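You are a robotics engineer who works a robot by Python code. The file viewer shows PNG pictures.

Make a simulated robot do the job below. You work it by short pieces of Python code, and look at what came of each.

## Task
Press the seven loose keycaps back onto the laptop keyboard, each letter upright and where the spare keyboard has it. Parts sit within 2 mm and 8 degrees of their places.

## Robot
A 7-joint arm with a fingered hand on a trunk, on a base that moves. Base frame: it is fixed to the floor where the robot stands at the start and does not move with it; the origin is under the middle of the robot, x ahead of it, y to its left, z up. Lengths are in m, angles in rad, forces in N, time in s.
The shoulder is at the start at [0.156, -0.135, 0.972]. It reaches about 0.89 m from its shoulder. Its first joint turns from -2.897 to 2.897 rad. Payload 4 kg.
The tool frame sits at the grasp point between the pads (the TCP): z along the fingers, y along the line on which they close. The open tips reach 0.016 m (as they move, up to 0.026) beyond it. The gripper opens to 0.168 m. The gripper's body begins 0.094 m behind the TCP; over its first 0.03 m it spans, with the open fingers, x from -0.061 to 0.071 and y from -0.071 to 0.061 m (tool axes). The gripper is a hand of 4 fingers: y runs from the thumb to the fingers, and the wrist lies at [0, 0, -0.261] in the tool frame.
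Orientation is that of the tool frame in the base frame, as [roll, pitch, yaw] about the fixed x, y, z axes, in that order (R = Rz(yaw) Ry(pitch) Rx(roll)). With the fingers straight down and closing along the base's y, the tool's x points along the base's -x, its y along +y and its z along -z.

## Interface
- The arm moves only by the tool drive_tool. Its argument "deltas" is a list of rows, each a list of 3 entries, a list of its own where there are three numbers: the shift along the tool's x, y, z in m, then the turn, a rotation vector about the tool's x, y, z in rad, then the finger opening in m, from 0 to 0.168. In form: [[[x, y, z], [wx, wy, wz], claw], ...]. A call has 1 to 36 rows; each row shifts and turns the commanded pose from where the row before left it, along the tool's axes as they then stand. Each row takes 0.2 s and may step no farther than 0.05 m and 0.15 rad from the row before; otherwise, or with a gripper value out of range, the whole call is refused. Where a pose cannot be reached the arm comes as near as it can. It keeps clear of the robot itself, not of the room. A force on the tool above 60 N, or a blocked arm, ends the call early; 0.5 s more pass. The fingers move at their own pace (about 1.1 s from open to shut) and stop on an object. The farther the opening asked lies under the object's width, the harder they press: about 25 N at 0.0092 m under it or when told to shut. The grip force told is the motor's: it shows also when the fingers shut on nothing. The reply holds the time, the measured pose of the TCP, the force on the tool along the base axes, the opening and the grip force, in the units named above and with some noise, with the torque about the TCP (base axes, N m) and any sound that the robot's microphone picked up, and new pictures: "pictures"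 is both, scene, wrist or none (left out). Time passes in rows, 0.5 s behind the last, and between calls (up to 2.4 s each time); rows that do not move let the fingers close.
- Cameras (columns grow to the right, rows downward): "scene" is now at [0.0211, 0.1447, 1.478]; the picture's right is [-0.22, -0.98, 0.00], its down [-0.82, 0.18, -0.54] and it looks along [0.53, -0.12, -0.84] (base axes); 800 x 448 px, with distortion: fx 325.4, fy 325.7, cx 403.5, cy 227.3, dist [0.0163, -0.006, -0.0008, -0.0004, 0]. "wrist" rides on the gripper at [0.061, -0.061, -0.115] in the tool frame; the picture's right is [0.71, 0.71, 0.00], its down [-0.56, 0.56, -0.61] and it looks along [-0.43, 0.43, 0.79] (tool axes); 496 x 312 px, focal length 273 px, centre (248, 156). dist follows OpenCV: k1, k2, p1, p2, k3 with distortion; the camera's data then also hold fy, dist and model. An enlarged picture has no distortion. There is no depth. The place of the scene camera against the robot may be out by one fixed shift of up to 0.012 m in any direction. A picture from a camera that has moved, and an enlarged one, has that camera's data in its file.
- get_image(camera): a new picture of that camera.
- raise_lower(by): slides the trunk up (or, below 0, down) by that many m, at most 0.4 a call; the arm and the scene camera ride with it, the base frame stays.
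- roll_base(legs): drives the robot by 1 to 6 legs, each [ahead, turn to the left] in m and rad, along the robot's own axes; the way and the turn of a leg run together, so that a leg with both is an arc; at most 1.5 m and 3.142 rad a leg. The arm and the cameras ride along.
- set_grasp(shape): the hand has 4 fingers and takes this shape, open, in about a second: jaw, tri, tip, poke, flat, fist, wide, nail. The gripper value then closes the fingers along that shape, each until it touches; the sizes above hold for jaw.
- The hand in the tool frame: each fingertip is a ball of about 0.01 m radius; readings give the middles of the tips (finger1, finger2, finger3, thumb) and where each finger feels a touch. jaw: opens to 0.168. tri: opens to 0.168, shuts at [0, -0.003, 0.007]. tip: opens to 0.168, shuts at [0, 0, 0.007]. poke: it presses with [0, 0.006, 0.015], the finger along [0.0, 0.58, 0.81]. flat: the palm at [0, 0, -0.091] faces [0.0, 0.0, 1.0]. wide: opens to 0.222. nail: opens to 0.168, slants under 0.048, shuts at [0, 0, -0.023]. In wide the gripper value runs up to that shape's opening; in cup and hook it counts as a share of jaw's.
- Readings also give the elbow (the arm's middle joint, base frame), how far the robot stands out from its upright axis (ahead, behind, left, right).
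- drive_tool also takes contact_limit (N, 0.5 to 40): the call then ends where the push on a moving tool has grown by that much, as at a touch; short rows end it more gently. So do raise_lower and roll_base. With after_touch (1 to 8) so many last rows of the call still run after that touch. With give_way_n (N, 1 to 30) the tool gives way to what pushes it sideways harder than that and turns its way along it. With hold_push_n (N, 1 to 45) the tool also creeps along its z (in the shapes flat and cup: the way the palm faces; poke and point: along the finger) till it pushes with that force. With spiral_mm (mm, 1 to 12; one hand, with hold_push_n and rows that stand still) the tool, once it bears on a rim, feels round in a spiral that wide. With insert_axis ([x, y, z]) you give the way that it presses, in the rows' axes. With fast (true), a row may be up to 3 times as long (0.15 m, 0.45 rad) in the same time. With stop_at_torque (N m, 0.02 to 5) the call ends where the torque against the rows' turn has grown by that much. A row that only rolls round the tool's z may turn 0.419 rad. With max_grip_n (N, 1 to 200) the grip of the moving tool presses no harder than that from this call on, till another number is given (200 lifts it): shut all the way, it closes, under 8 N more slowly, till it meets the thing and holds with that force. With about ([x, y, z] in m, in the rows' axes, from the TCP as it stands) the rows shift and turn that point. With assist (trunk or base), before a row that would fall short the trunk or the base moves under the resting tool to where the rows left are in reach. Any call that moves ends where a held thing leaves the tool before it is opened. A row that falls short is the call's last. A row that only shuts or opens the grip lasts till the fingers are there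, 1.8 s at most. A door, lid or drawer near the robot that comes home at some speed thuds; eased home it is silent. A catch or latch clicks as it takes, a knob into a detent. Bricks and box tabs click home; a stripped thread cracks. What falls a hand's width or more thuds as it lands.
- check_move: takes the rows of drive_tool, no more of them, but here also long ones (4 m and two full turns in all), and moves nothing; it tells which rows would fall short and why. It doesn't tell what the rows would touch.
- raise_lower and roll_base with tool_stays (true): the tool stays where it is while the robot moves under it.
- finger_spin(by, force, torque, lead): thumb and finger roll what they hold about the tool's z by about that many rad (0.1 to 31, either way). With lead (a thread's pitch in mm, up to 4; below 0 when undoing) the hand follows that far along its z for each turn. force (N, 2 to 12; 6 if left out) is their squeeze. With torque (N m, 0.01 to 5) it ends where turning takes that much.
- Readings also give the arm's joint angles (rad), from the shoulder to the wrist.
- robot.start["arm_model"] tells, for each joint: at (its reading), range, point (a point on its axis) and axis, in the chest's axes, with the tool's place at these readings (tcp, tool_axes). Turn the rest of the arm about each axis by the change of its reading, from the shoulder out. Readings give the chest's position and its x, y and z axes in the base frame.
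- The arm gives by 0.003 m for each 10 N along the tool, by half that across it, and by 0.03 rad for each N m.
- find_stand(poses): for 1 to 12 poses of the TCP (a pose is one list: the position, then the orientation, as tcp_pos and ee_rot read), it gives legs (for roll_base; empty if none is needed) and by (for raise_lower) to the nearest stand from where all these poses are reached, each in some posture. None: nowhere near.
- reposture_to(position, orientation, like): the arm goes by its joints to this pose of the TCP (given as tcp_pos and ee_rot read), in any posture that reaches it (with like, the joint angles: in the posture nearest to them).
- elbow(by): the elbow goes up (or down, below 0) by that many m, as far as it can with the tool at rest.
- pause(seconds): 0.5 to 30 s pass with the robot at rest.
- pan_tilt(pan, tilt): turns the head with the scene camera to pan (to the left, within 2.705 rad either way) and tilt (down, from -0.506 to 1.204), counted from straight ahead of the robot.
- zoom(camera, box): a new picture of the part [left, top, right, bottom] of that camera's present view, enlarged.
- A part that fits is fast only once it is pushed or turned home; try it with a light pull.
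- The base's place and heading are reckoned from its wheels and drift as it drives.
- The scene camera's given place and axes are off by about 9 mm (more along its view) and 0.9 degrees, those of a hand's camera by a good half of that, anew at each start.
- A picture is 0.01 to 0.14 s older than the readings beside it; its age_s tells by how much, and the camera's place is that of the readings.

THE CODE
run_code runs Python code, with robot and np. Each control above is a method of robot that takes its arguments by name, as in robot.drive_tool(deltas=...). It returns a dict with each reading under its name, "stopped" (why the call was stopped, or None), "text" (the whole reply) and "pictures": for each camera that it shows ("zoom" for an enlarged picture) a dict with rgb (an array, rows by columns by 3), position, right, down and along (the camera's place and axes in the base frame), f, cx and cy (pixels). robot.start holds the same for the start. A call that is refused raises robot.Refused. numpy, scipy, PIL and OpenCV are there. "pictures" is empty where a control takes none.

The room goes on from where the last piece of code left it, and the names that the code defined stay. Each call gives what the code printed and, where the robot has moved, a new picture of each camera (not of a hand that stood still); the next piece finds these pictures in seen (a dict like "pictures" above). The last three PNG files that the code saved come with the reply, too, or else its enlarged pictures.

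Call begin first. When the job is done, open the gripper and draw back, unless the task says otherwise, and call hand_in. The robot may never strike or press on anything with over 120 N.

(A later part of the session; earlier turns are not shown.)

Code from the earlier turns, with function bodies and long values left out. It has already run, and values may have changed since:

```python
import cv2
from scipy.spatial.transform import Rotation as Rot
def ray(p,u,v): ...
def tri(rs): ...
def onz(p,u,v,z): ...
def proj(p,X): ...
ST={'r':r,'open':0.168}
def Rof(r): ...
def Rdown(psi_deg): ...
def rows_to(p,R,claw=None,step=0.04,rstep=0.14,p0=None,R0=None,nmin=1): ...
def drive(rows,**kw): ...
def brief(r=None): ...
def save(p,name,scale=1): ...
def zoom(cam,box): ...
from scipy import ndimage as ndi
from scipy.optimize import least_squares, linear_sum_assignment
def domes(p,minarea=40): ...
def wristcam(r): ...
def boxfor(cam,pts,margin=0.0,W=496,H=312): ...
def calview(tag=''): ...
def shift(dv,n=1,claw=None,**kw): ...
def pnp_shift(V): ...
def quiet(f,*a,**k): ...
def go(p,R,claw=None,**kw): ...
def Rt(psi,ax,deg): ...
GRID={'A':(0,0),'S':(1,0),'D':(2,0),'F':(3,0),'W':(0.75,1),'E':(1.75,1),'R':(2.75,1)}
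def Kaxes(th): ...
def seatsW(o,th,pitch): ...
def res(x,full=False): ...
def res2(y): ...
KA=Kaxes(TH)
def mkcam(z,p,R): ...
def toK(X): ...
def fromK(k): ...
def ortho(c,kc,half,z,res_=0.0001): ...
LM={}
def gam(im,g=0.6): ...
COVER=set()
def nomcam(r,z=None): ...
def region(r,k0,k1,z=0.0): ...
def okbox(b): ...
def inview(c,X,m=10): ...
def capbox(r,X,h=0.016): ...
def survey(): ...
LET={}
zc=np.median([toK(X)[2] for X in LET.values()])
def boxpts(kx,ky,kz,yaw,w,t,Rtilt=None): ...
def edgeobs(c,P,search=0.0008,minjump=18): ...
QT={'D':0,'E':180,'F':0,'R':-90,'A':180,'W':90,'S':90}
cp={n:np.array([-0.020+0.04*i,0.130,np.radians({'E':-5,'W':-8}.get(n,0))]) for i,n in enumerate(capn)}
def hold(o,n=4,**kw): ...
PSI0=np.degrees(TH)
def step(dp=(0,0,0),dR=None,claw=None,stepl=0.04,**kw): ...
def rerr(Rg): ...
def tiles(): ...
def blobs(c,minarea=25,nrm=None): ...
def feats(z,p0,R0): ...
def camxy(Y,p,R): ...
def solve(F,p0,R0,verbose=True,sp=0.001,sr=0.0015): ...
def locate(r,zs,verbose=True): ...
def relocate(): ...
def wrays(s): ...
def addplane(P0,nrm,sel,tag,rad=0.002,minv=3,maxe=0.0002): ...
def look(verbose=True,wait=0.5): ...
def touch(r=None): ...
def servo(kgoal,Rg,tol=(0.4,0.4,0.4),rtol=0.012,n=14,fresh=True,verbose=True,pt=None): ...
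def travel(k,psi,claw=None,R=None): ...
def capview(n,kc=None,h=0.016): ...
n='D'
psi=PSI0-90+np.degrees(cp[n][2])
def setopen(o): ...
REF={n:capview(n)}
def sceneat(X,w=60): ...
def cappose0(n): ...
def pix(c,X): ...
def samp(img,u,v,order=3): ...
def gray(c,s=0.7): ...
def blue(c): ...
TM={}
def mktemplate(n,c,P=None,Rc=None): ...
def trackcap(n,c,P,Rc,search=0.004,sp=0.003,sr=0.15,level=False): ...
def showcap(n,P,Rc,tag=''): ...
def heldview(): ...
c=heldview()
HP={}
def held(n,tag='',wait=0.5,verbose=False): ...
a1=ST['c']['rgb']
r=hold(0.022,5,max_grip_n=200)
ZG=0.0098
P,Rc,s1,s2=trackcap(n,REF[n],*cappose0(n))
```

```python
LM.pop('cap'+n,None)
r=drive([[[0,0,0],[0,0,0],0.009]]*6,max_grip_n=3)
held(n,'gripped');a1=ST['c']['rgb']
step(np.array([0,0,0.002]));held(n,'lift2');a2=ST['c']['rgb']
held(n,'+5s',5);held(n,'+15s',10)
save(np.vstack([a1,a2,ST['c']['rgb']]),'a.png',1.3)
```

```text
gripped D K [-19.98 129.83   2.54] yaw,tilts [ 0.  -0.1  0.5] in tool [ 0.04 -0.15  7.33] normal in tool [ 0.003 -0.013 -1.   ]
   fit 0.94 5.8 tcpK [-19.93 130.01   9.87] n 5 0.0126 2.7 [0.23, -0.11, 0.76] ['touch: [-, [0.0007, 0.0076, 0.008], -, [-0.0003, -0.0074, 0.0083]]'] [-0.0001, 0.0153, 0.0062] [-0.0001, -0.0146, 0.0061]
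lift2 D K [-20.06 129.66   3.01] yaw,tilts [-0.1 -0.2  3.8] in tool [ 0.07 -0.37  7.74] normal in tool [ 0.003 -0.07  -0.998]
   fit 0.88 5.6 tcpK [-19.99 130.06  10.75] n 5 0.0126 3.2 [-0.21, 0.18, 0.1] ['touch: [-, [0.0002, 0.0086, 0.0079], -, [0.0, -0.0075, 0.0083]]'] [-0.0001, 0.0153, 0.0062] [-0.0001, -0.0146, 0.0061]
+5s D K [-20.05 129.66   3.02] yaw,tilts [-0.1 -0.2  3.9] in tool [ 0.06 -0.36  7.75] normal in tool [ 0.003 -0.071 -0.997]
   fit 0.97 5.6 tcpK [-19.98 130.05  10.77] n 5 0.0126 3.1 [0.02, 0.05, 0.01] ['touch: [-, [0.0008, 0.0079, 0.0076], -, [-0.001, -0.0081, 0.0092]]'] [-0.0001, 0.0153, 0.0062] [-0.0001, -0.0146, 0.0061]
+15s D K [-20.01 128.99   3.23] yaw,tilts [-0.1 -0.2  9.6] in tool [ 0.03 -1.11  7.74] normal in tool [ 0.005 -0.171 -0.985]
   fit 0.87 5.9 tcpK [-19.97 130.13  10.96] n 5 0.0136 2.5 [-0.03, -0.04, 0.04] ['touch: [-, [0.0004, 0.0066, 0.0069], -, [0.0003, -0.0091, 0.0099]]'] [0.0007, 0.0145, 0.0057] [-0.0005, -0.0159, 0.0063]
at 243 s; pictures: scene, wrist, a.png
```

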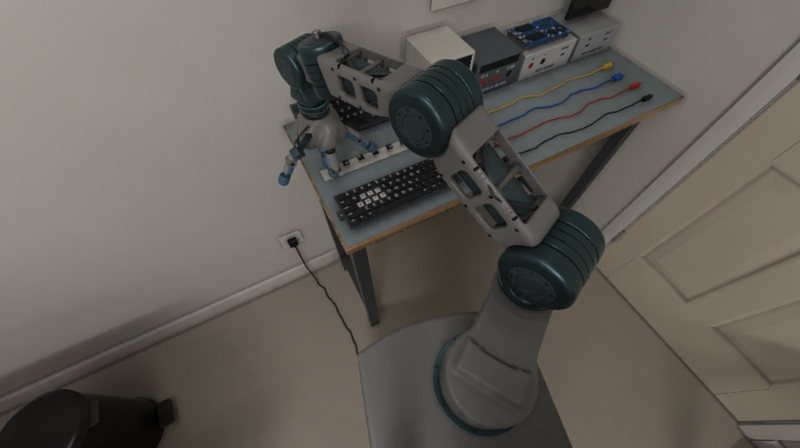

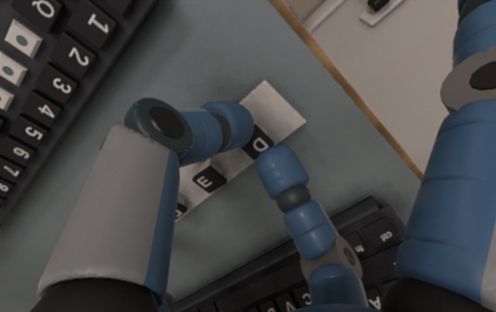

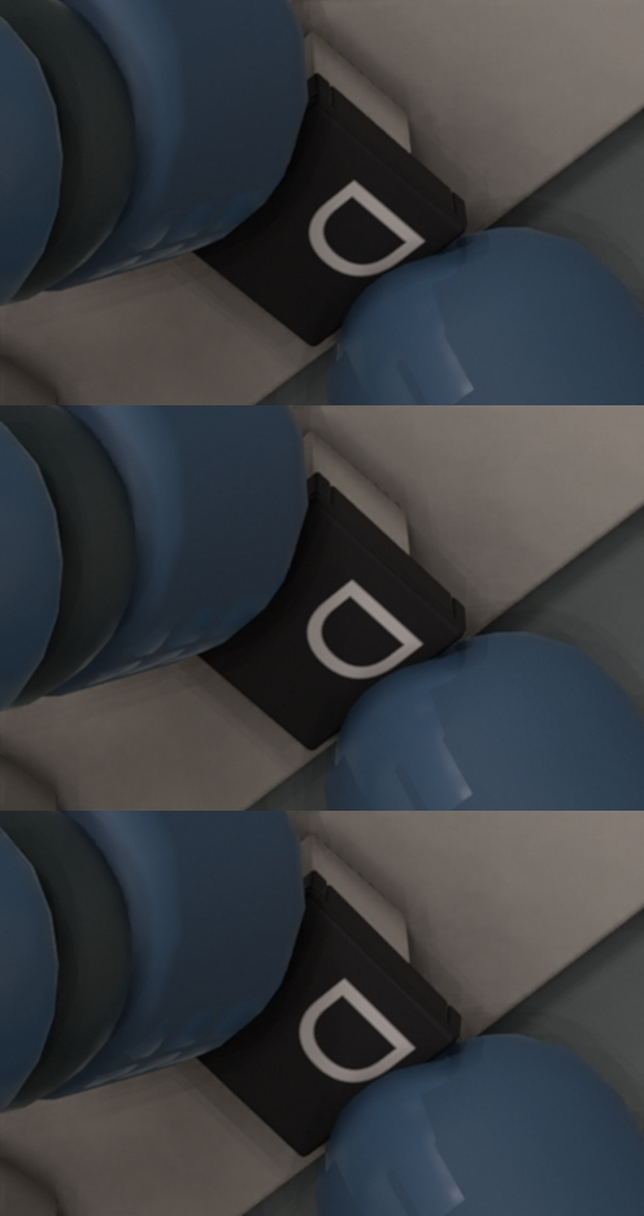

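```python
step(np.array([0,0,-0.0015]))
r=hold(0.022,5,max_grip_n=200);print(r['opening'],r['grasp_force'],r['fingertips'])
look();P,Rc,s1,s2=trackcap(n,heldview(),*cappose0(n));showcap(n,P,Rc,'on post');print(s1,s2)
ZG=0.0068
servo([*toK(P)[:2],ZG],Rdown(psi),tol=(0.6,0.5,0.35))
REF[n]=heldview()
P,Rc,s1,s2=trackcap(n,REF[n],P,Rc);showcap(n,P,Rc,'before');print(s1,s2)
HP[n]=(ST['R'].T@(P-ST['p']),ST['R'].T@Rc)
save(REF[n],'a.png',1.5)
```

```text
0.0205 0.1 [[0.1236, 0.0006, -0.0134], [0.0007, 0.02, 0.007], [-0.124, -0.0002, -0.0123], [0.0, -0.0197, 0.0068]]
locate n=7/12 rms 0.034 sd [0.03 0.04 0.07] d [-0.16 -1.67  0.55] [1.7 1.9 2.5] K [-19.18 130.48   9.33]
on post D K [-19.45 129.75   2.7 ] yaw,tilts [-0.5  0.1 -0.1] in tool [ 0.26 -0.7   6.64] normal in tool [ 0.    -0.003 -1.   ]
0.9243197218129893 1.4817928278808106
  servo 0 [-0.28 -0.73 -2.53] [-0.5 -5.6  2. ] n 7 Fz 0.15 []
  servo 1 [ 1.21 -0.33 -0.43] [ 0.2 -4.8  1.2] n 5 Fz -0.3 []
  servo 2 [ 0.3   0.07 -0.31] [-0.2 -4.8  1.7] n 5 Fz -0.11 []
before D K [-19.44 129.71   2.7 ] yaw,tilts [-0.5  0.1 -0.1] in tool [-0.31  0.05  4.41] normal in tool [ 0.    -0.003 -1.   ]
0.98221912228494 2.4371266015320145
at 248 s; pictures: scene, wrist, a.png
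```

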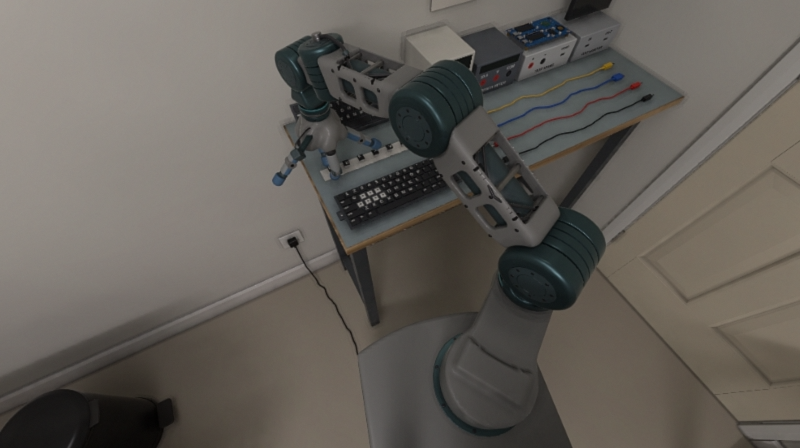

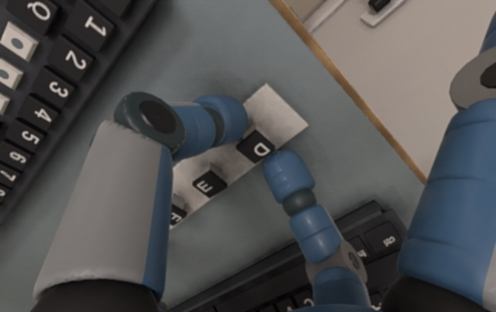

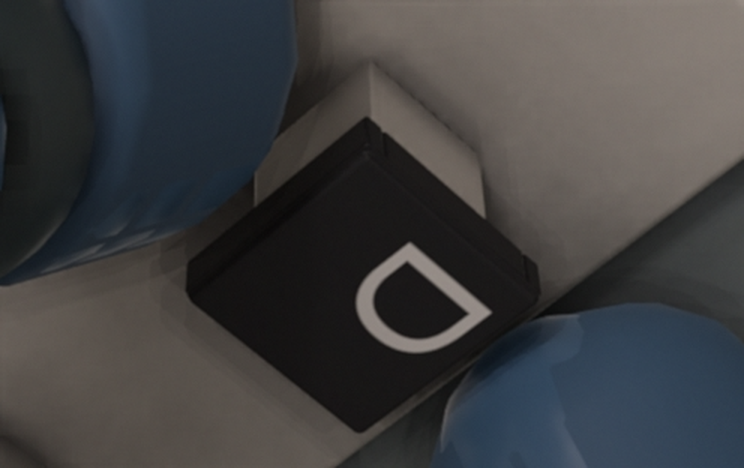

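```python
r=drive([[[0,0,0],[0,0,0],0.009]]*6,max_grip_n=3)
held(n,'gripped');a1=ST['c']['rgb']
step(np.array([0,0,0.0025]));held(n,'lift2');a2=ST['c']['rgb']
held(n,'+5s',5);held(n,'+15s',10);held(n,'+30s',15)
save(np.vstack([a1,a2,ST['c']['rgb']]),'a.png',1.3)
```

```text
gripped D K [-19.3  130.04   3.05] yaw,tilts [-0.4 -0.1 -1.1] in tool [-0.41  0.42  4.07] normal in tool [ 0.002  0.015 -1.   ]
   fit 0.90 3.3 tcpK [-19.7  129.64   7.12] n 4 0.0116 2.3 [0.02, -0.19, 0.11] ['touch: [-, [-0.001, 0.0076, 0.0066], -, [0.0002, -0.0072, 0.0069]]'] [-0.0003, 0.0161, 0.0069] [-0.0006, -0.015, 0.0067]
lift2 D K [-19.02 129.58   4.74] yaw,tilts [ 0.   0.2 -1.2] in tool [-0.12  0.42  4.17] normal in tool [-0.003  0.016 -1.   ]
   fit 0.88 3.3 tcpK [-19.13 129.18   8.91] n 5 0.0115 3.9 [-0.03, 0.54, -0.76] ['touch: [-, [-0.0003, 0.0082, 0.0062], -, [-0.0005, -0.007, 0.0075]]'] [-0.0003, 0.0161, 0.0069] [-0.0006, -0.015, 0.0067]
+5s D K [-18.92 128.96   4.68] yaw,tilts [-0.1  1.8  0.9] in tool [-0.1  -0.27  4.23] normal in tool [-0.031 -0.02  -0.999]
   fit 0.92 3.3 tcpK [-19.02 129.25   8.91] n 5 0.0111 3.2 [-0.27, 1.01, -0.12] ['touch: [-, [-0.0002, 0.0079, 0.0063], -, [-0.0001, -0.008, 0.008]]'] [0.0002, 0.0147, 0.0069] [-0.0006, -0.015, 0.0067]
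+15s D K [-18.84 129.12   4.57] yaw,tilts [-0.   2.5  0.2] in tool [-0.15 -0.04  4.38] normal in tool [-0.043 -0.006 -0.999]
   fit 0.90 3.0 tcpK [-19.   129.17   8.95] n 5 0.0107 3.0 [-0.1, 0.69, -0.06] ['touch: [-, [0.0003, 0.0084, 0.0071], -, [0.0002, -0.0079, 0.0072]]'] [0.0002, 0.0147, 0.0069] [-0.0006, -0.015, 0.0067]
+30s D K [-18.83 129.13   4.54] yaw,tilts [0.  2.5 0.2] in tool [-0.16 -0.02  4.4 ] normal in tool [-0.044 -0.007 -0.999]
   fit 0.98 3.0 tcpK [-18.99 129.17   8.94] n 5 0.0107 2.7 [-0.28, 0.63, -0.04] ['touch: [-, [0.0003, 0.0081, 0.0075], -, [0.0002, -0.0074, 0.007]]'] [0.0002, 0.0147, 0.0069] [-0.0006, -0.015, 0.0067]
at 281 s; pictures: scene, wrist, a.png
```

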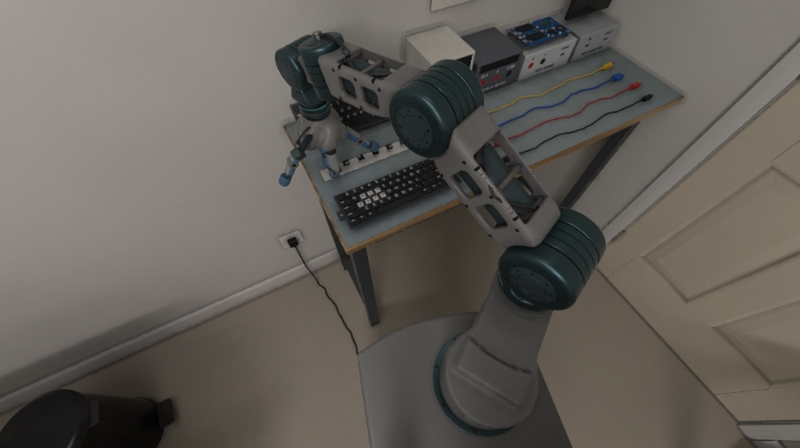

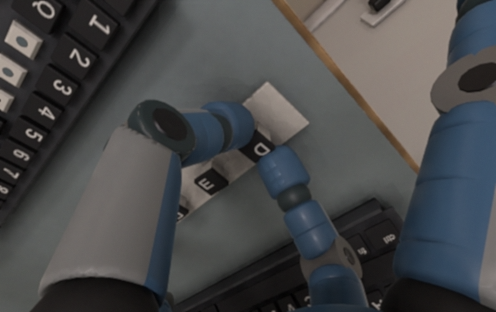

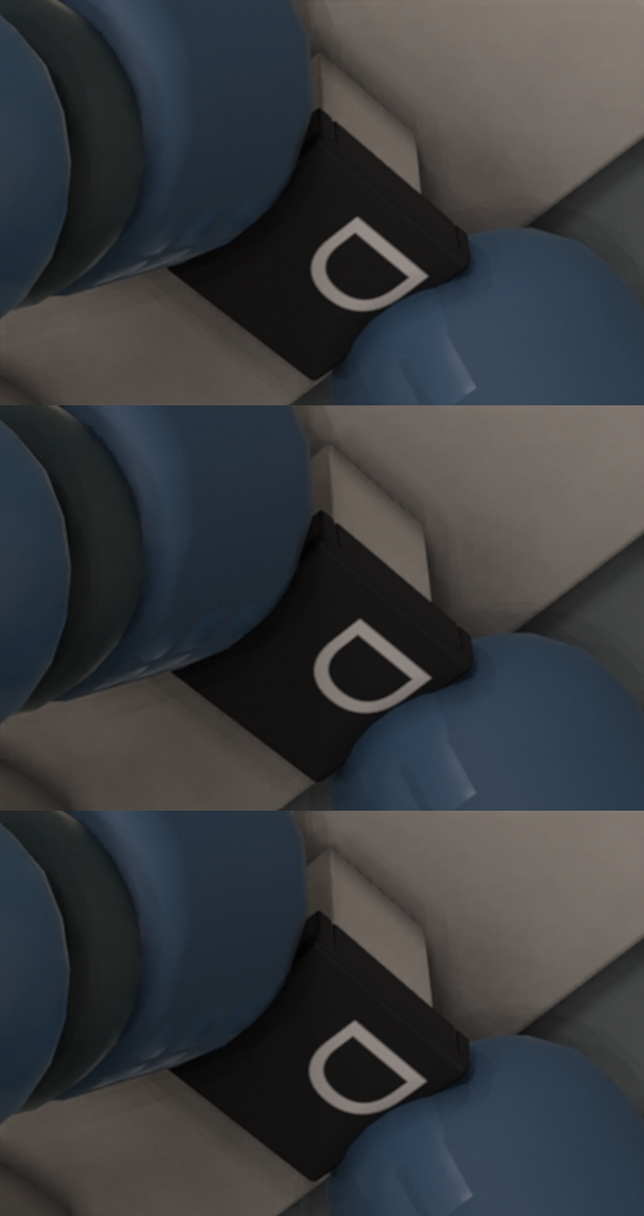

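```python
step(KA@np.array([-0.0007,0.0005,0.003]));held(n,'lift5');a1=ST['c']['rgb']
held(n,'+8s',8);a2=ST['c']['rgb']
save(np.vstack([a1,a2]),'a.png',1.3)
```

```text
lift5 D K [-19.12 130.57   7.51] yaw,tilts [-0.4  0.6 -0. ] in tool [-0.3  -0.01  4.36] normal in tool [-0.01  -0.004 -1.   ]
   fit 0.93 3.2 tcpK [-19.42 130.6   11.86] n 5 0.0105 3.2 [-0.13, -0.29, -0.09] ['touch: [-, [0.0002, 0.0077, 0.0072], -, [0.0001, -0.0085, 0.0066]]'] [-0.0001, 0.0165, 0.0065] [-0.0006, -0.015, 0.0067]
+8s D K [-19.19 130.64   7.87] yaw,tilts [-0.3  0.7 -0.1] in tool [-0.26  0.07  3.99] normal in tool [-0.012 -0.002 -1.   ]
   fit 0.89 3.4 tcpK [-19.45 130.59  11.86] n 5 0.0117 3.2 [0.01, 0.08, -0.07] ['touch: [-, [-0.0003, 0.0085, 0.007], -, [0.0006, -0.0082, 0.0068]]'] [0.0001, 0.0155, 0.0069] [-0.0006, -0.015, 0.0067]
at 290 s; pictures: scene, wrist, a.png
```

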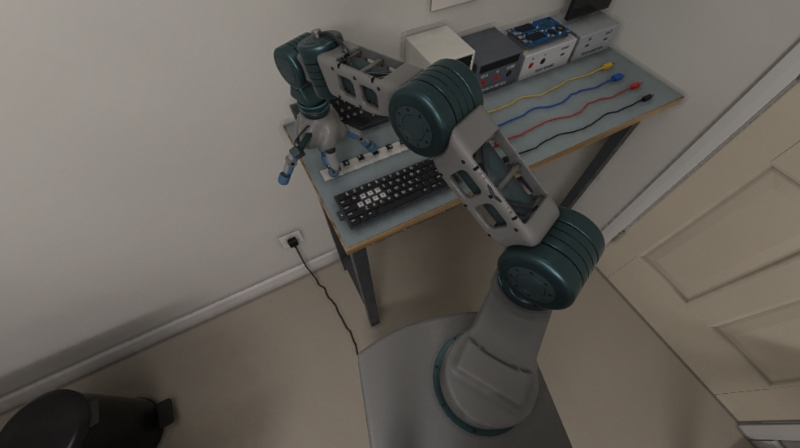

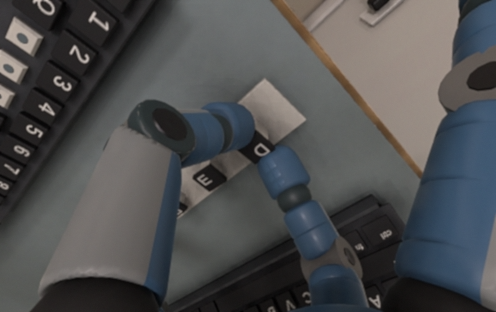

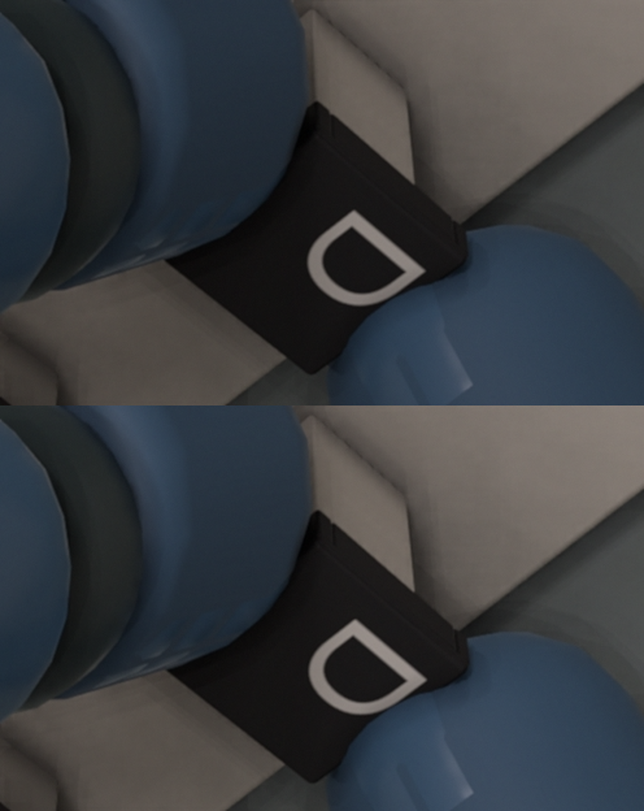

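```python
def seatK(n): return np.array([GRID[n][0]*0.019,GRID[n][1]*0.019])
def Rfor(n):
    """level tool orientation that puts the held cap's letter upright"""
    t,Rr=HP[n];Rc=ST['R']@Rr;yaw=np.degrees(np.arctan2((KA.T@Rc)[1,0],(KA.T@Rc)[0,0]))
    psi=np.degrees(np.arctan2(-ST['R'][0,1],ST['R'][1,1]));return psi-yaw
step(np.array([0,0,0.028]),stepl=0.008)
psi2=Rfor(n);print(psi2)
travel([*seatK(n),0.04],psi2)
held(n,'over')
pt=HP[n][0]*[1,1,0]
servo([*seatK(n),0.027],Rdown(Rfor(n)),tol=(0.7,0.7,1),pt=pt,fresh=False)
held(n,'low',verbose=True);save(ST['c'],'a.png',1.5);save(sceneat(fromK([*seatK(n),0.01])),'b.png')
```

```text
-74.63801611299856
over D K [38.12  0.06 36.14] yaw,tilts [-0.3  0.7  0.1] in tool [-0.23  0.02  3.83] normal in tool [-0.013 -0.002 -1.   ]
   fit 0.96 4.8 tcpK [37.89  0.03 39.97] n 37 0.0117 2.9 [0.03, -0.29, 0.08] ['touch: [-, [-0.0001, 0.0086, 0.0072], -, [-0.0008, -0.0072, 0.0065]]'] [0.0001, 0.0155, 0.0069] [-0.0006, -0.015, 0.0067]
  servo 0 [ -0.12  -0.05 -12.97] [0.4 0.7 4.5] n 37 Fz 0.08 ['touch: [-, [-0.0001, 0.0086, 0.0072], -, [-0.0008, -0.0072, 0.0065]]']
  servo 1 [ 0.37  0.8  -0.34] [0.3 0.8 4.6] n 37 Fz -0.19 ['touch: [-, [0.0002, 0.0084, 0.0077], -, [0.0006, -0.0067, 0.0073]]']
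  servo 2 [-0.95  0.35 -0.29] [0.3 0.8 4.6] n 38 Fz -0.21 ['touch: [-, [0.0002, 0.0081, 0.0069], -, [0.0, -0.0071, 0.0071]]']
  servo 3 [-0.08 -0.15 -0.19] [0.3 0.8 4.7] n 37 Fz -0.37 ['touch: [-, [-0.0004, 0.0084, 0.0075], -, [0.0001, -0.0069, 0.0073]]']
locate n=37/45 rms 0.037 sd [0.02 0.01 0.03] d [-0.53 -0.32  0.32] [-1.2  0.5 -1.3] K [37.86  0.12 27.2 ]
low D K [38.07  0.12 23.4 ] yaw,tilts [-0.3  0.8  0.1] in tool [-0.21  0.    3.8 ] normal in tool [-0.014 -0.002 -1.   ]
   fit 0.97 5.1 tcpK [37.86  0.12 27.2 ] n 37 0.0117 2.3 [-0.17, -0.35, -0.02] ['touch: [-, [0.0006, 0.0081, 0.0078], -, [-0.0005, -0.0071, 0.0074]]'] [0.0001, 0.0155, 0.0069] [-0.0006, -0.015, 0.0067]
at 297 s; pictures: scene, wrist, a.png, b.png
```

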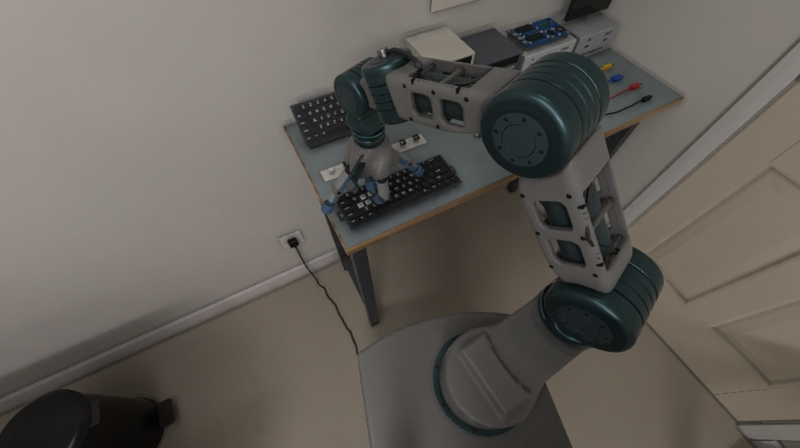

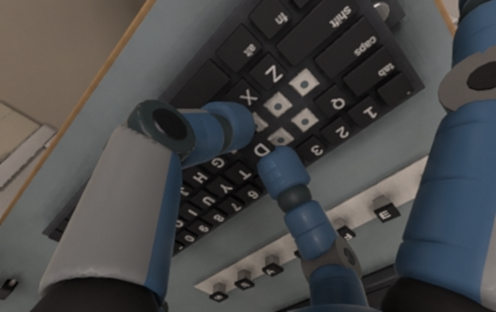

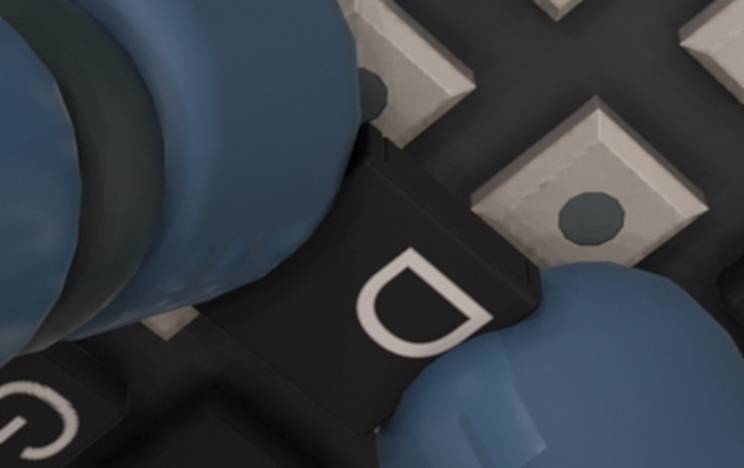

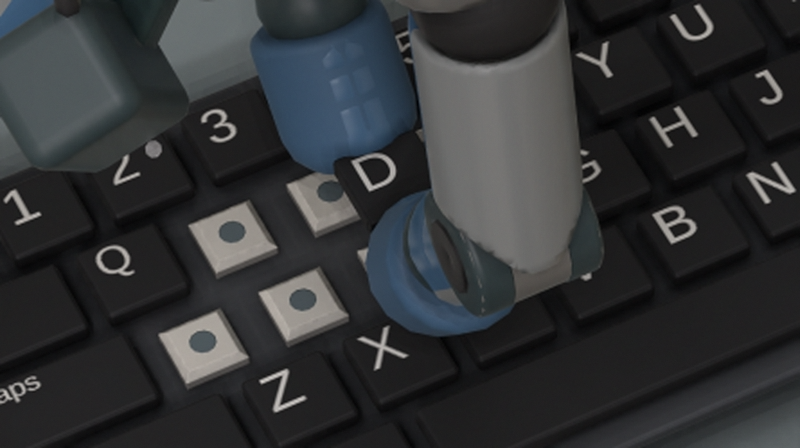

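```python
r=hold(0.009,5,max_grip_n=2);held(n,'2N')
pt=HP[n][0]*[1,1,0];Rg=Rdown(Rfor(n))
ok=servo([*seatK(n),0.0215],Rg,tol=(0.7,0.7,0.7),pt=pt,fresh=False)
ok=servo([*seatK(n),0.0203],Rg,tol=(0.3,0.3,0.6),pt=pt,fresh=False,n=20);print(ok)
held(n,'final');save(ST['c'],'a.png',1.5)
```

```text
2N D K [38.15  0.3  22.92] yaw,tilts [-0.3  0.6  1. ] in tool [-0.29  0.16  4.27] normal in tool [-0.011 -0.016 -1.   ]
   fit 0.94 5.0 tcpK [37.86  0.13 27.19] n 37 0.0109 2.1 [-0.39, -0.02, -0.02] ['touch: [-, [0.0001, 0.0081, 0.0068], -, [-0.0007, -0.0072, 0.0065]]'] [-0.0001, 0.0155, 0.0065] [-0.0006, -0.015, 0.0067]
  servo 0 [-0.15 -0.29 -5.69] [0.3 0.8 5.1] n 37 Fz -0.02 ['touch: [-, [0.0001, 0.0081, 0.0068], -, [-0.0007, -0.0072, 0.0065]]']
  servo 1 [-0.19 -0.22  0.44] [0.4 0.7 5.2] n 36 Fz 0.01 ['touch: [-, [0.0001, 0.0083, 0.0075], -, [-0.0005, -0.007, 0.0068]]']
  servo 0 [-0.19 -0.22 -0.76] [0.4 0.7 5.2] n 36 Fz 0.01 ['touch: [-, [0.0001, 0.0083, 0.0075], -, [-0.0005, -0.007, 0.0068]]']
  servo 1 [-0.15 -0.3  -0.81] [0.3 0.8 5.1] n 36 Fz 0.4 ['touch: [-, [0.0007, 0.0074, 0.0066], -, [0.0001, -0.0069, 0.0074]]']
  servo 2 [-0.14 -0.27  0.3 ] [0.3 0.7 5.1] n 34 Fz -0.14 ['touch: [-, [-0.0007, 0.0082, 0.0068], -, [0.0001, -0.0075, 0.0073]]']
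True
final D K [38.13  0.27 15.74] yaw,tilts [-0.3  0.6  0.9] in tool [-0.28  0.16  4.26] normal in tool [-0.011 -0.016 -1.   ]
   fit 0.97 5.1 tcpK [37.84  0.11 20.  ] n 34 0.0109 2.9 [-0.09, -0.22, -0.27] ['touch: [-, [-0.0004, 0.0087, 0.0073], -, [0.0002, -0.0064, 0.0069]]'] [-0.0001, 0.0155, 0.0065] [-0.0006, -0.015, 0.0067]
at 302 s; pictures: scene, wrist, a.png
```

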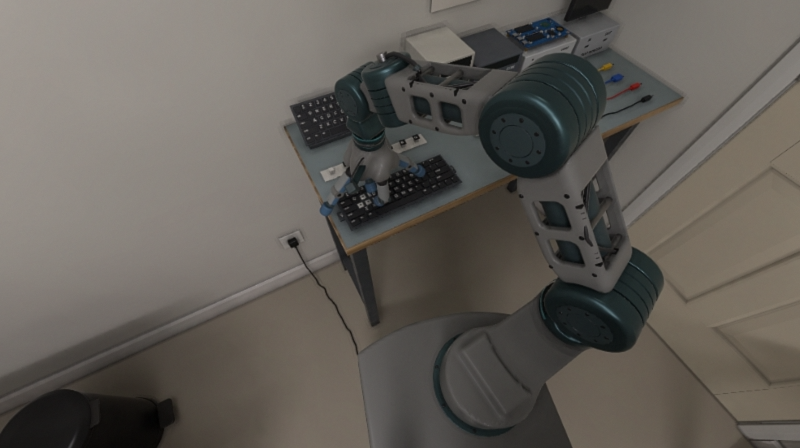

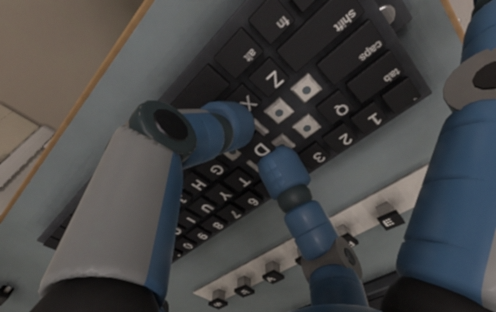

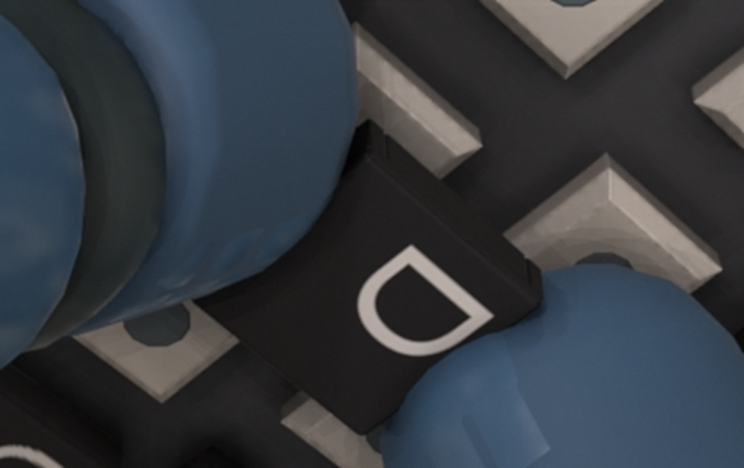

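```python
def seatedpose(n,z=0.0025): return fromK([*seatK(n),z]),KA.copy()
def checkseat(n,z=0.0025,h=0.018,tag='seat'):
    c=capview(n,np.r_[seatK(n),z],h);P,Rc,s1,s2=trackcap(n,c,*seatedpose(n,z))
    k=toK(P)*1e3-np.r_[seatK(n)*1e3,0];print(tag,n,'off',np.round(k,2),'yaw,tilts',np.round(np.degrees(Rot.from_matrix(KA.T@Rc).as_euler('zyx')),1),'fit %.2f %.1f'%(s1,s2))
    return c,P,Rc
r=hold(0.021,5);print(r['text'])
COVER.add(n);look()
c,P,Rc=checkseat(n);save(gam(c['rgb']),'a.png',2)
```

```text
time: 303.9
tcp_pos: [0.48, 0.1001, 0.8875]
ee_rot: [-3.141, 0.001, 1.833]
force: [-0.5, 0.4, 0.6]
mean force: [0.1, -0.25, 0.0]
ft_torque: [0.02, 0.03, -0.03]
opening: 0.0197
grasp_force: 0.0
shape: tip
fingertips: [[0.1236, 0.0005, -0.0116], [0.0001, 0.0204, 0.0075], [-0.1244, 0.0, -0.0116], [-0.0004, -0.0207, 0.0078]]
joint angles: [1.234, -1.848, 0.593, 1.47, 0.002, 1.077, 0.351]
elbow: [0.2583, -0.0572, 1.248]
joints allow a turn about the tool's z of: [2.618, -3.316]
trunk travel left (down, up): [-0.535, 0.055]
robot x, y, heading: [0.0006, -0.0019, 0.003]
stands out: [0.549, 0.255, 0.267, 0.267]
chest position: [0.0003, 0.0003, 1.0535]
chest axes: [[1.0, 0.0, 0.0], [0.0, 1.0, 0.0], [0.0, 0.0, 1.0]]
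head pan, tilt: [-0.222, 0.998]
locate n=37/46 rms 0.037 sd [0.02 0.01 0.03] d [-1.01  0.39 -0.98] [-1.2  0.5 -1.3] K [37.85  0.13 20.  ]
seat D off [-0.07 -2.92  2.74] yaw,tilts [ 0.8 -0.1 12.4] fit 0.75 6.0
at 304 s; pictures: scene, wrist, a.png
```

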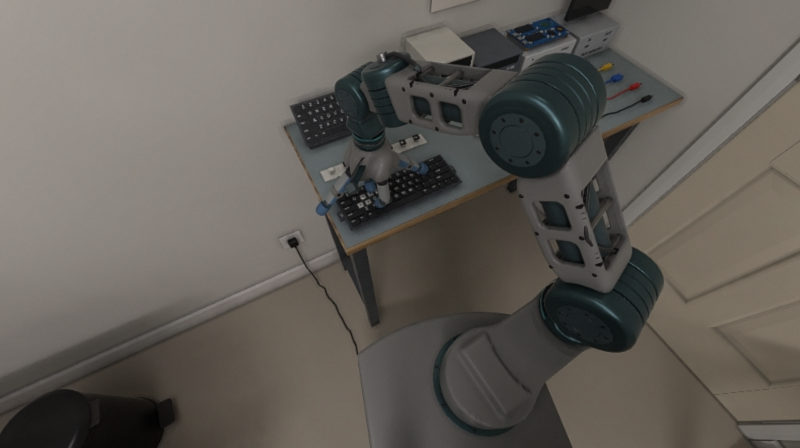

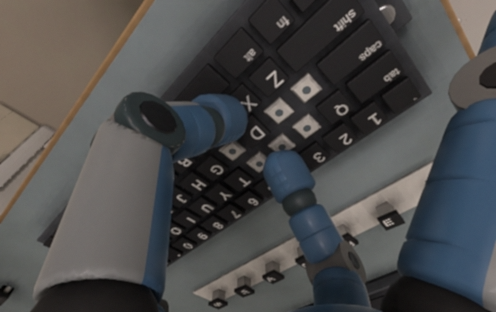

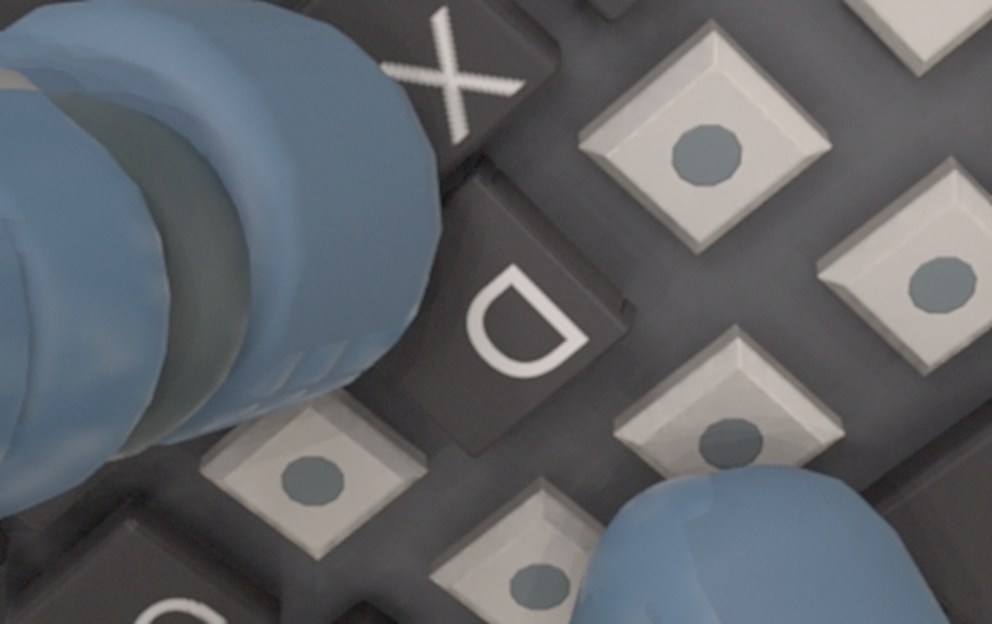

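```python
step(np.array([0,0,0.04]),stepl=0.01);look()
c,P,Rc=checkseat(n);a1=gam(c['rgb'])
r=robot.set_grasp(shape='poke');ST['r']=r;print(r['text'])
save(a1,'a.png',2);save(gam(sceneat(fromK([*seatK(n),0.0]),50)['rgb']),'b.png')
```

```text
locate n=42/58 rms 0.050 sd [0.02 0.02 0.04] d [-0.21  0.37 -0.42] [-1.5  0.7 -1.5] K [36.52  0.91 58.96]
seat D off [-0.21 -3.08  3.15] yaw,tilts [ 0.7  0.  11.9] fit 0.84 6.4
time: 307.7
tcp_pos: [0.4796, 0.1016, 0.9259]
ee_rot: [-3.141, 0.001, 1.833]
force: [-0.9, 0.5, 0.0]
ft_torque: [0.03, -0.03, 0.01]
opening: 0.0
grasp_force: 0.0
shape: poke
fingertips: [[0.0202, 0.0004, -0.024], [0.0, 0.0171, -0.0253], [-0.0197, 0.0007, -0.0227], [0.0004, 0.0025, 0.0063]]
joint angles: [1.196, -1.819, 0.525, 1.438, 0.002, 1.178, 0.356]
elbow: [0.2538, -0.0608, 1.2641]
trunk travel left (down, up): [-0.535, 0.055]
robot x, y, heading: [0.0006, -0.0019, 0.003]
stands out: [0.568, 0.255, 0.267, 0.267]
chest position: [0.0003, 0.0003, 1.0535]
chest axes: [[1.0, 0.0, 0.0], [0.0, 1.0, 0.0], [0.0, 0.0, 1.0]]
head pan, tilt: [-0.222, 0.998]
at 308 s; pictures: scene, wrist, a.png, b.png
```

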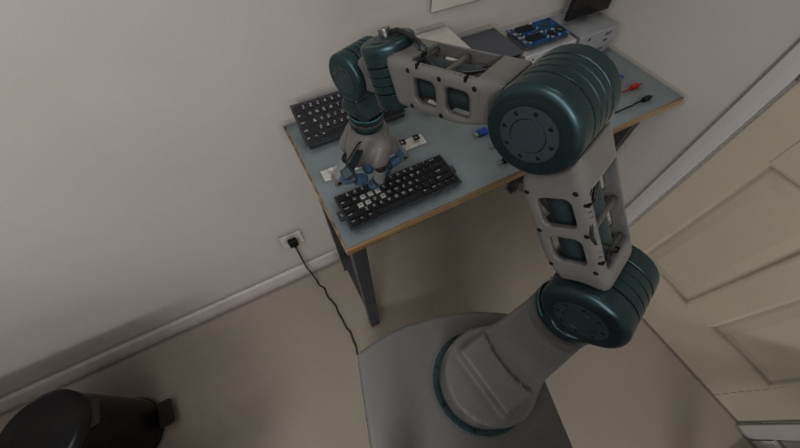

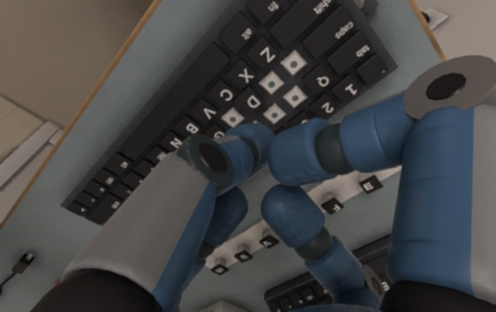

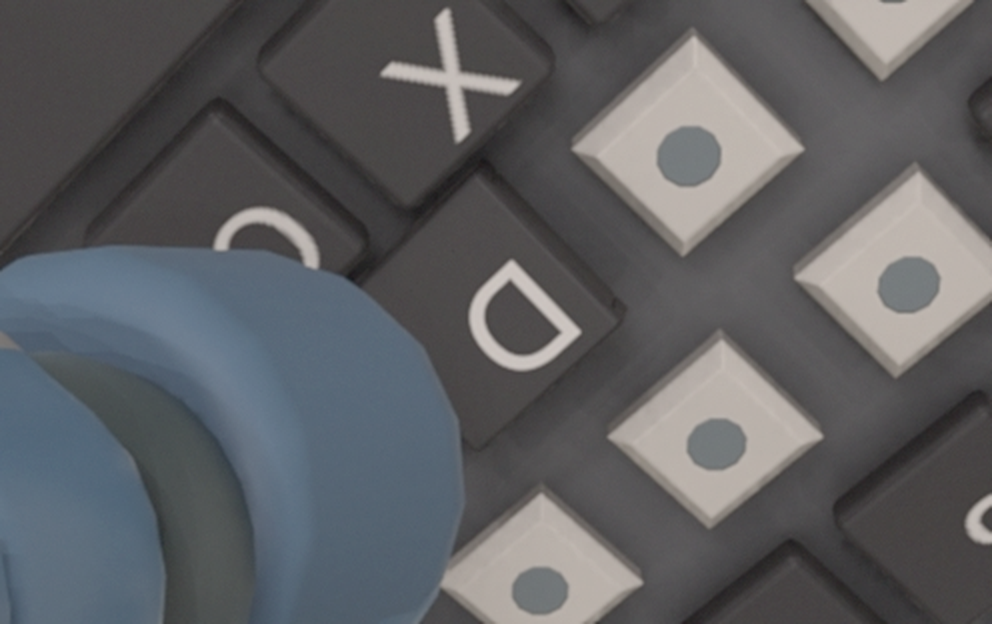

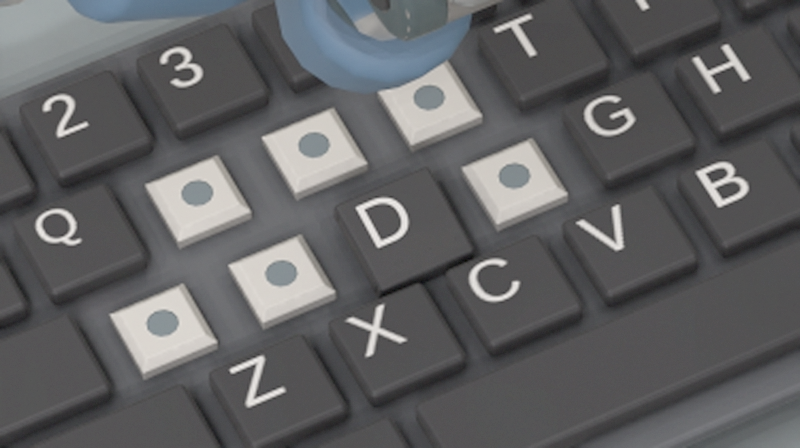

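```python
r=hold(0.0,3,max_grip_n=200);print(r['fingertips'],r['opening'],r['grasp_force'])
TILES_P=[[130,0,328,125],[250,0,448,125],[30,60,228,185],[200,94,398,219],[150,187,348,312]]
TILES_T=[[x0,y0,x0+198,y0+125] for y0 in (0,94,187) for x0 in (50,230)]
TILES=TILES_P
PK=np.array([0.0003,0.0022,0.0])
kc=toK(P)
servo([kc[0],kc[1],0.028],Rdown(PSI0-90),tol=(0.7,0.7,1),pt=PK)
servo([kc[0],kc[1],0.022],Rdown(PSI0-90),tol=(0.7,0.7,0.8),pt=PK,fresh=False)
def stat(tag=''):
    r=ST['r'];print(tag,'tipK',np.round(toK(ST['p']+ST['R']@PK)*1e3,2),'F(K)',np.round(np.array(r['mean force'])@KA,2),touch(),r['fingertips'][3],'n',ST['n'])
for i in range(8):
    stat()
    if ST['r']['mean force'][2]>0.9 or toK(ST['p'])[2]<0.0175: break
    step(np.array([0,0,-0.0008]));look(False,0.8)
save(gam(capview(n,np.r_[seatK(n),0.0025],0.02)['rgb']),'a.png',2)
```

```text
[[0.0205, 0.0008, -0.0264], [-0.0001, 0.0208, -0.0253], [-0.0208, -0.0004, -0.0262], [0.0007, -0.0001, 0.0072]] 0.0 0.0
  servo 0 [  1.58  -6.17 -30.92] [ 0.3  0.9 -0.8] n 35 Fz -0.04 []
  servo 1 [ 1.48  0.37 -0.37] [ 0.7  0.3 -0.9] n 23 Fz 0.25 []
  servo 2 [ 0.16  1.   -0.29] [ 0.5  0.5 -0.7] n 23 Fz 0.05 []
  servo 3 [-0.27 -0.25  0.15] [ 0.6  0.5 -0.8] n 22 Fz -0.01 []
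  servo 0 [-0.27 -0.25 -5.85] [ 0.6  0.5 -0.8] n 22 Fz -0.01 []
  servo 1 [-0.08  0.33 -0.29] [ 1.1 -0.  -0.8] n 21 Fz 0.07 []
 tipK [37.87 -3.41 22.29] F(K) [-0.02  0.17  0.07] [] [0.0007, -0.0001, 0.0072] n 21
 tipK [38.74 -3.89 21.22] F(K) [ 0.1  -0.02 -0.25] [] [0.0007, -0.0001, 0.0072] n 21
 tipK [38.74 -3.89 21.21] F(K) [0.11 0.15 0.25] [] [0.0007, -0.0001, 0.0072] n 21
 tipK [38.75 -3.88 20.13] F(K) [-0.06 -0.03 -0.03] [] [0.0007, -0.0001, 0.0072] n 21
 tipK [38.72 -3.86 19.2 ] F(K) [0.2  0.2  0.27] ['touch: [-, -, -, [0.0033, -0.001, 0.0181]]'] [0.0007, -0.0001, 0.0072] n 21
 tipK [38.72 -3.87 19.2 ] F(K) [0.25 0.01 0.26] ['touch: [-, -, -, [0.0029, 0.0, 0.0175]]'] [0.0007, -0.0001, 0.0072] n 21
 tipK [38.69 -3.94 18.62] F(K) [ 0.27 -0.32  2.04] ['touch: [-, -, -, [0.0024, -0.0006, 0.0168]]'] [-0.0008, 0.0002, 0.0058] n 21
at 321 s; pictures: scene, wrist, a.png
```

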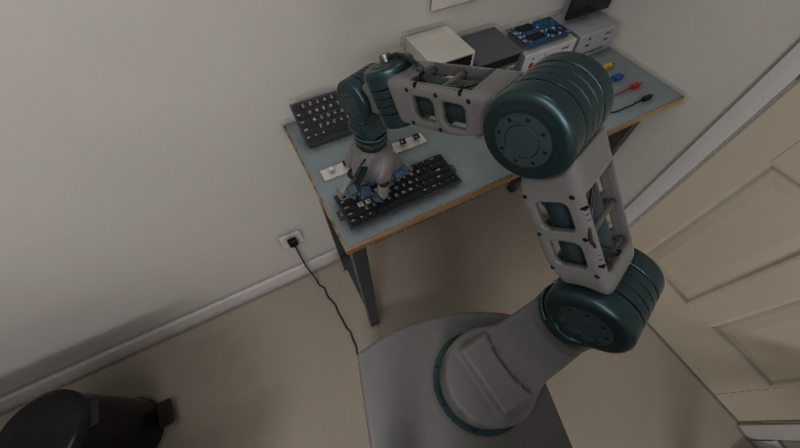

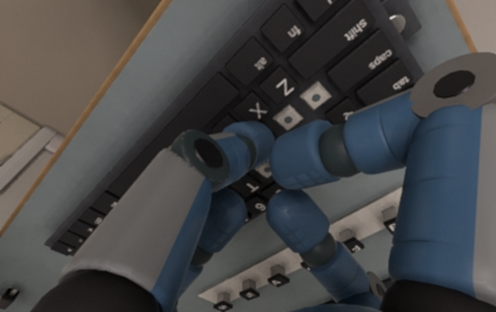

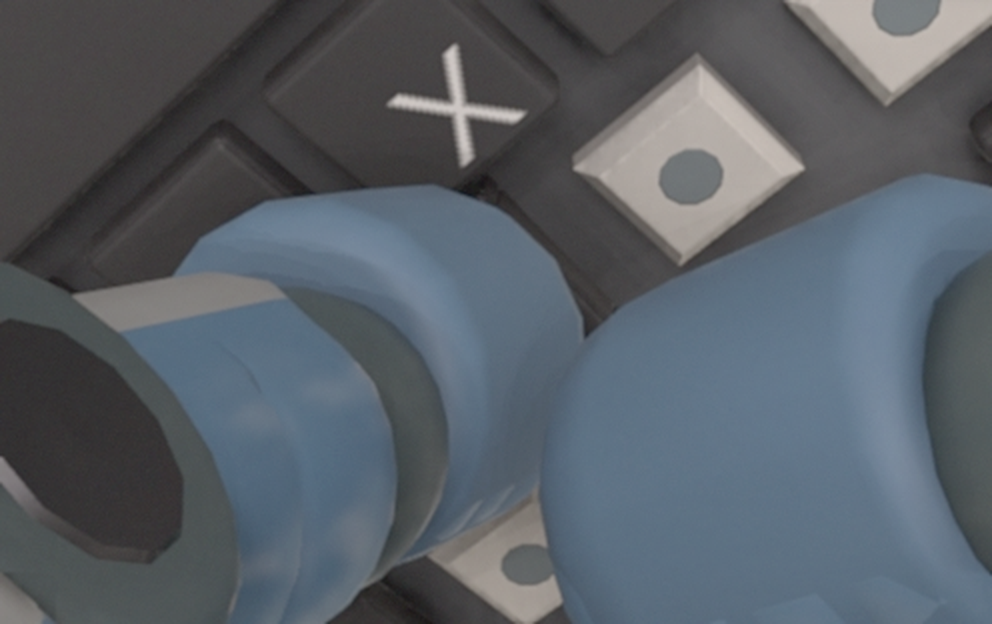

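```python
PK=np.array([0.0,0.0,0.0])
for i in range(3):
    r=step(KA@np.array([0,0.0015,0]),stepl=0.0005);print(touch(r));look(False,0.8);stat()
save(gam(capview(n,np.r_[seatK(n),0.0025],0.02)['rgb']),'a.png',2)
```

```text
['touch: [-, -, -, [0.0023, -0.0015, 0.0175]]']
 tipK [38.82 -5.33 19.13] F(K) [ 0.98 -1.04  3.35] ['touch: [-, -, -, [0.0018, -0.0015, 0.0183]]'] [-0.0007, 0.0003, 0.0065] n 21
['touch: [-, -, -, [-0.0001, -0.0004, 0.0176]]']
 tipK [38.85 -2.5  18.43] F(K) [ 0.21 -0.78  2.21] ['touch: [-, -, -, [0.001, -0.0005, 0.0168]]'] [0.0006, 0.0001, 0.0054] n 20
['touch: [-, -, -, [0.0011, -0.0007, 0.0184]]']
 tipK [39.1  -1.64 18.8 ] F(K) [-0.5  -0.54  1.66] ['touch: [-, -, -, [0.0008, -0.0006, 0.0179]]'] [0.0, 0.001, 0.0068] n 22
at 326 s; pictures: scene, wrist, a.png
```

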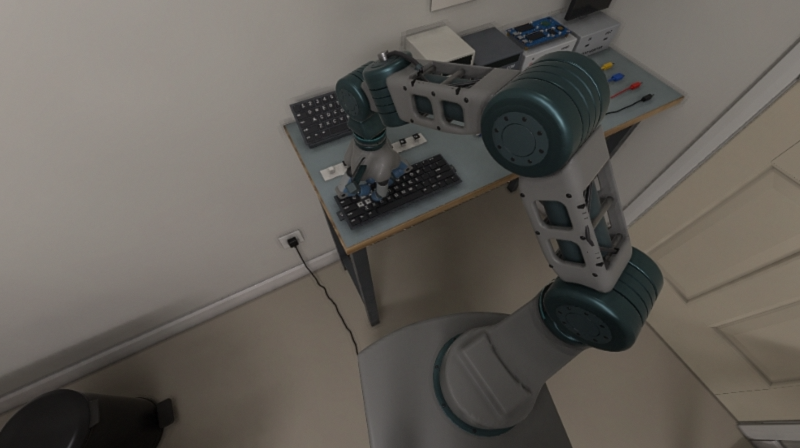

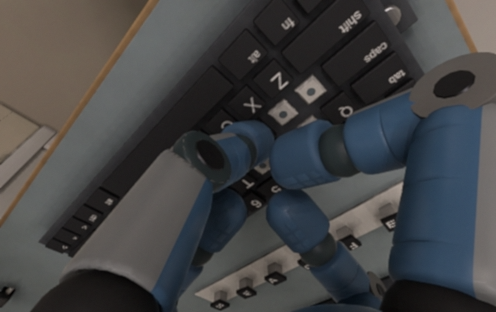

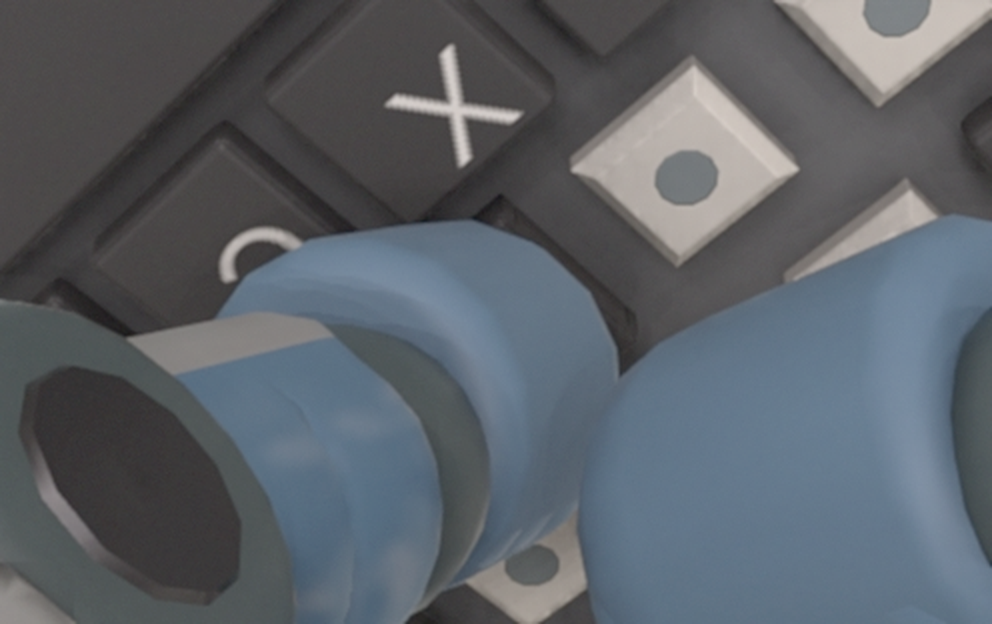

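```python
step(np.array([0,0,0.004]),stepl=0.002);step(np.array([0,0,0.035]),stepl=0.01);look()
c,P,Rc=checkseat(n);save(gam(c['rgb']),'a.png',2);save(gam(sceneat(fromK([*seatK(n),0.0]),50)['rgb']),'b.png')
```

```text
locate n=33/45 rms 0.045 sd [0.02 0.02 0.04] d [ 0.03 -0.6   1.3 ] [-1.4 -0.5 -0.6] K [39.25 -1.13 57.29]
seat D off [-0.1  -0.45  2.18] yaw,tilts [-0.2  0.  -0.2] fit 0.90 7.1
at 328 s; pictures: scene, wrist, a.png, b.png
```

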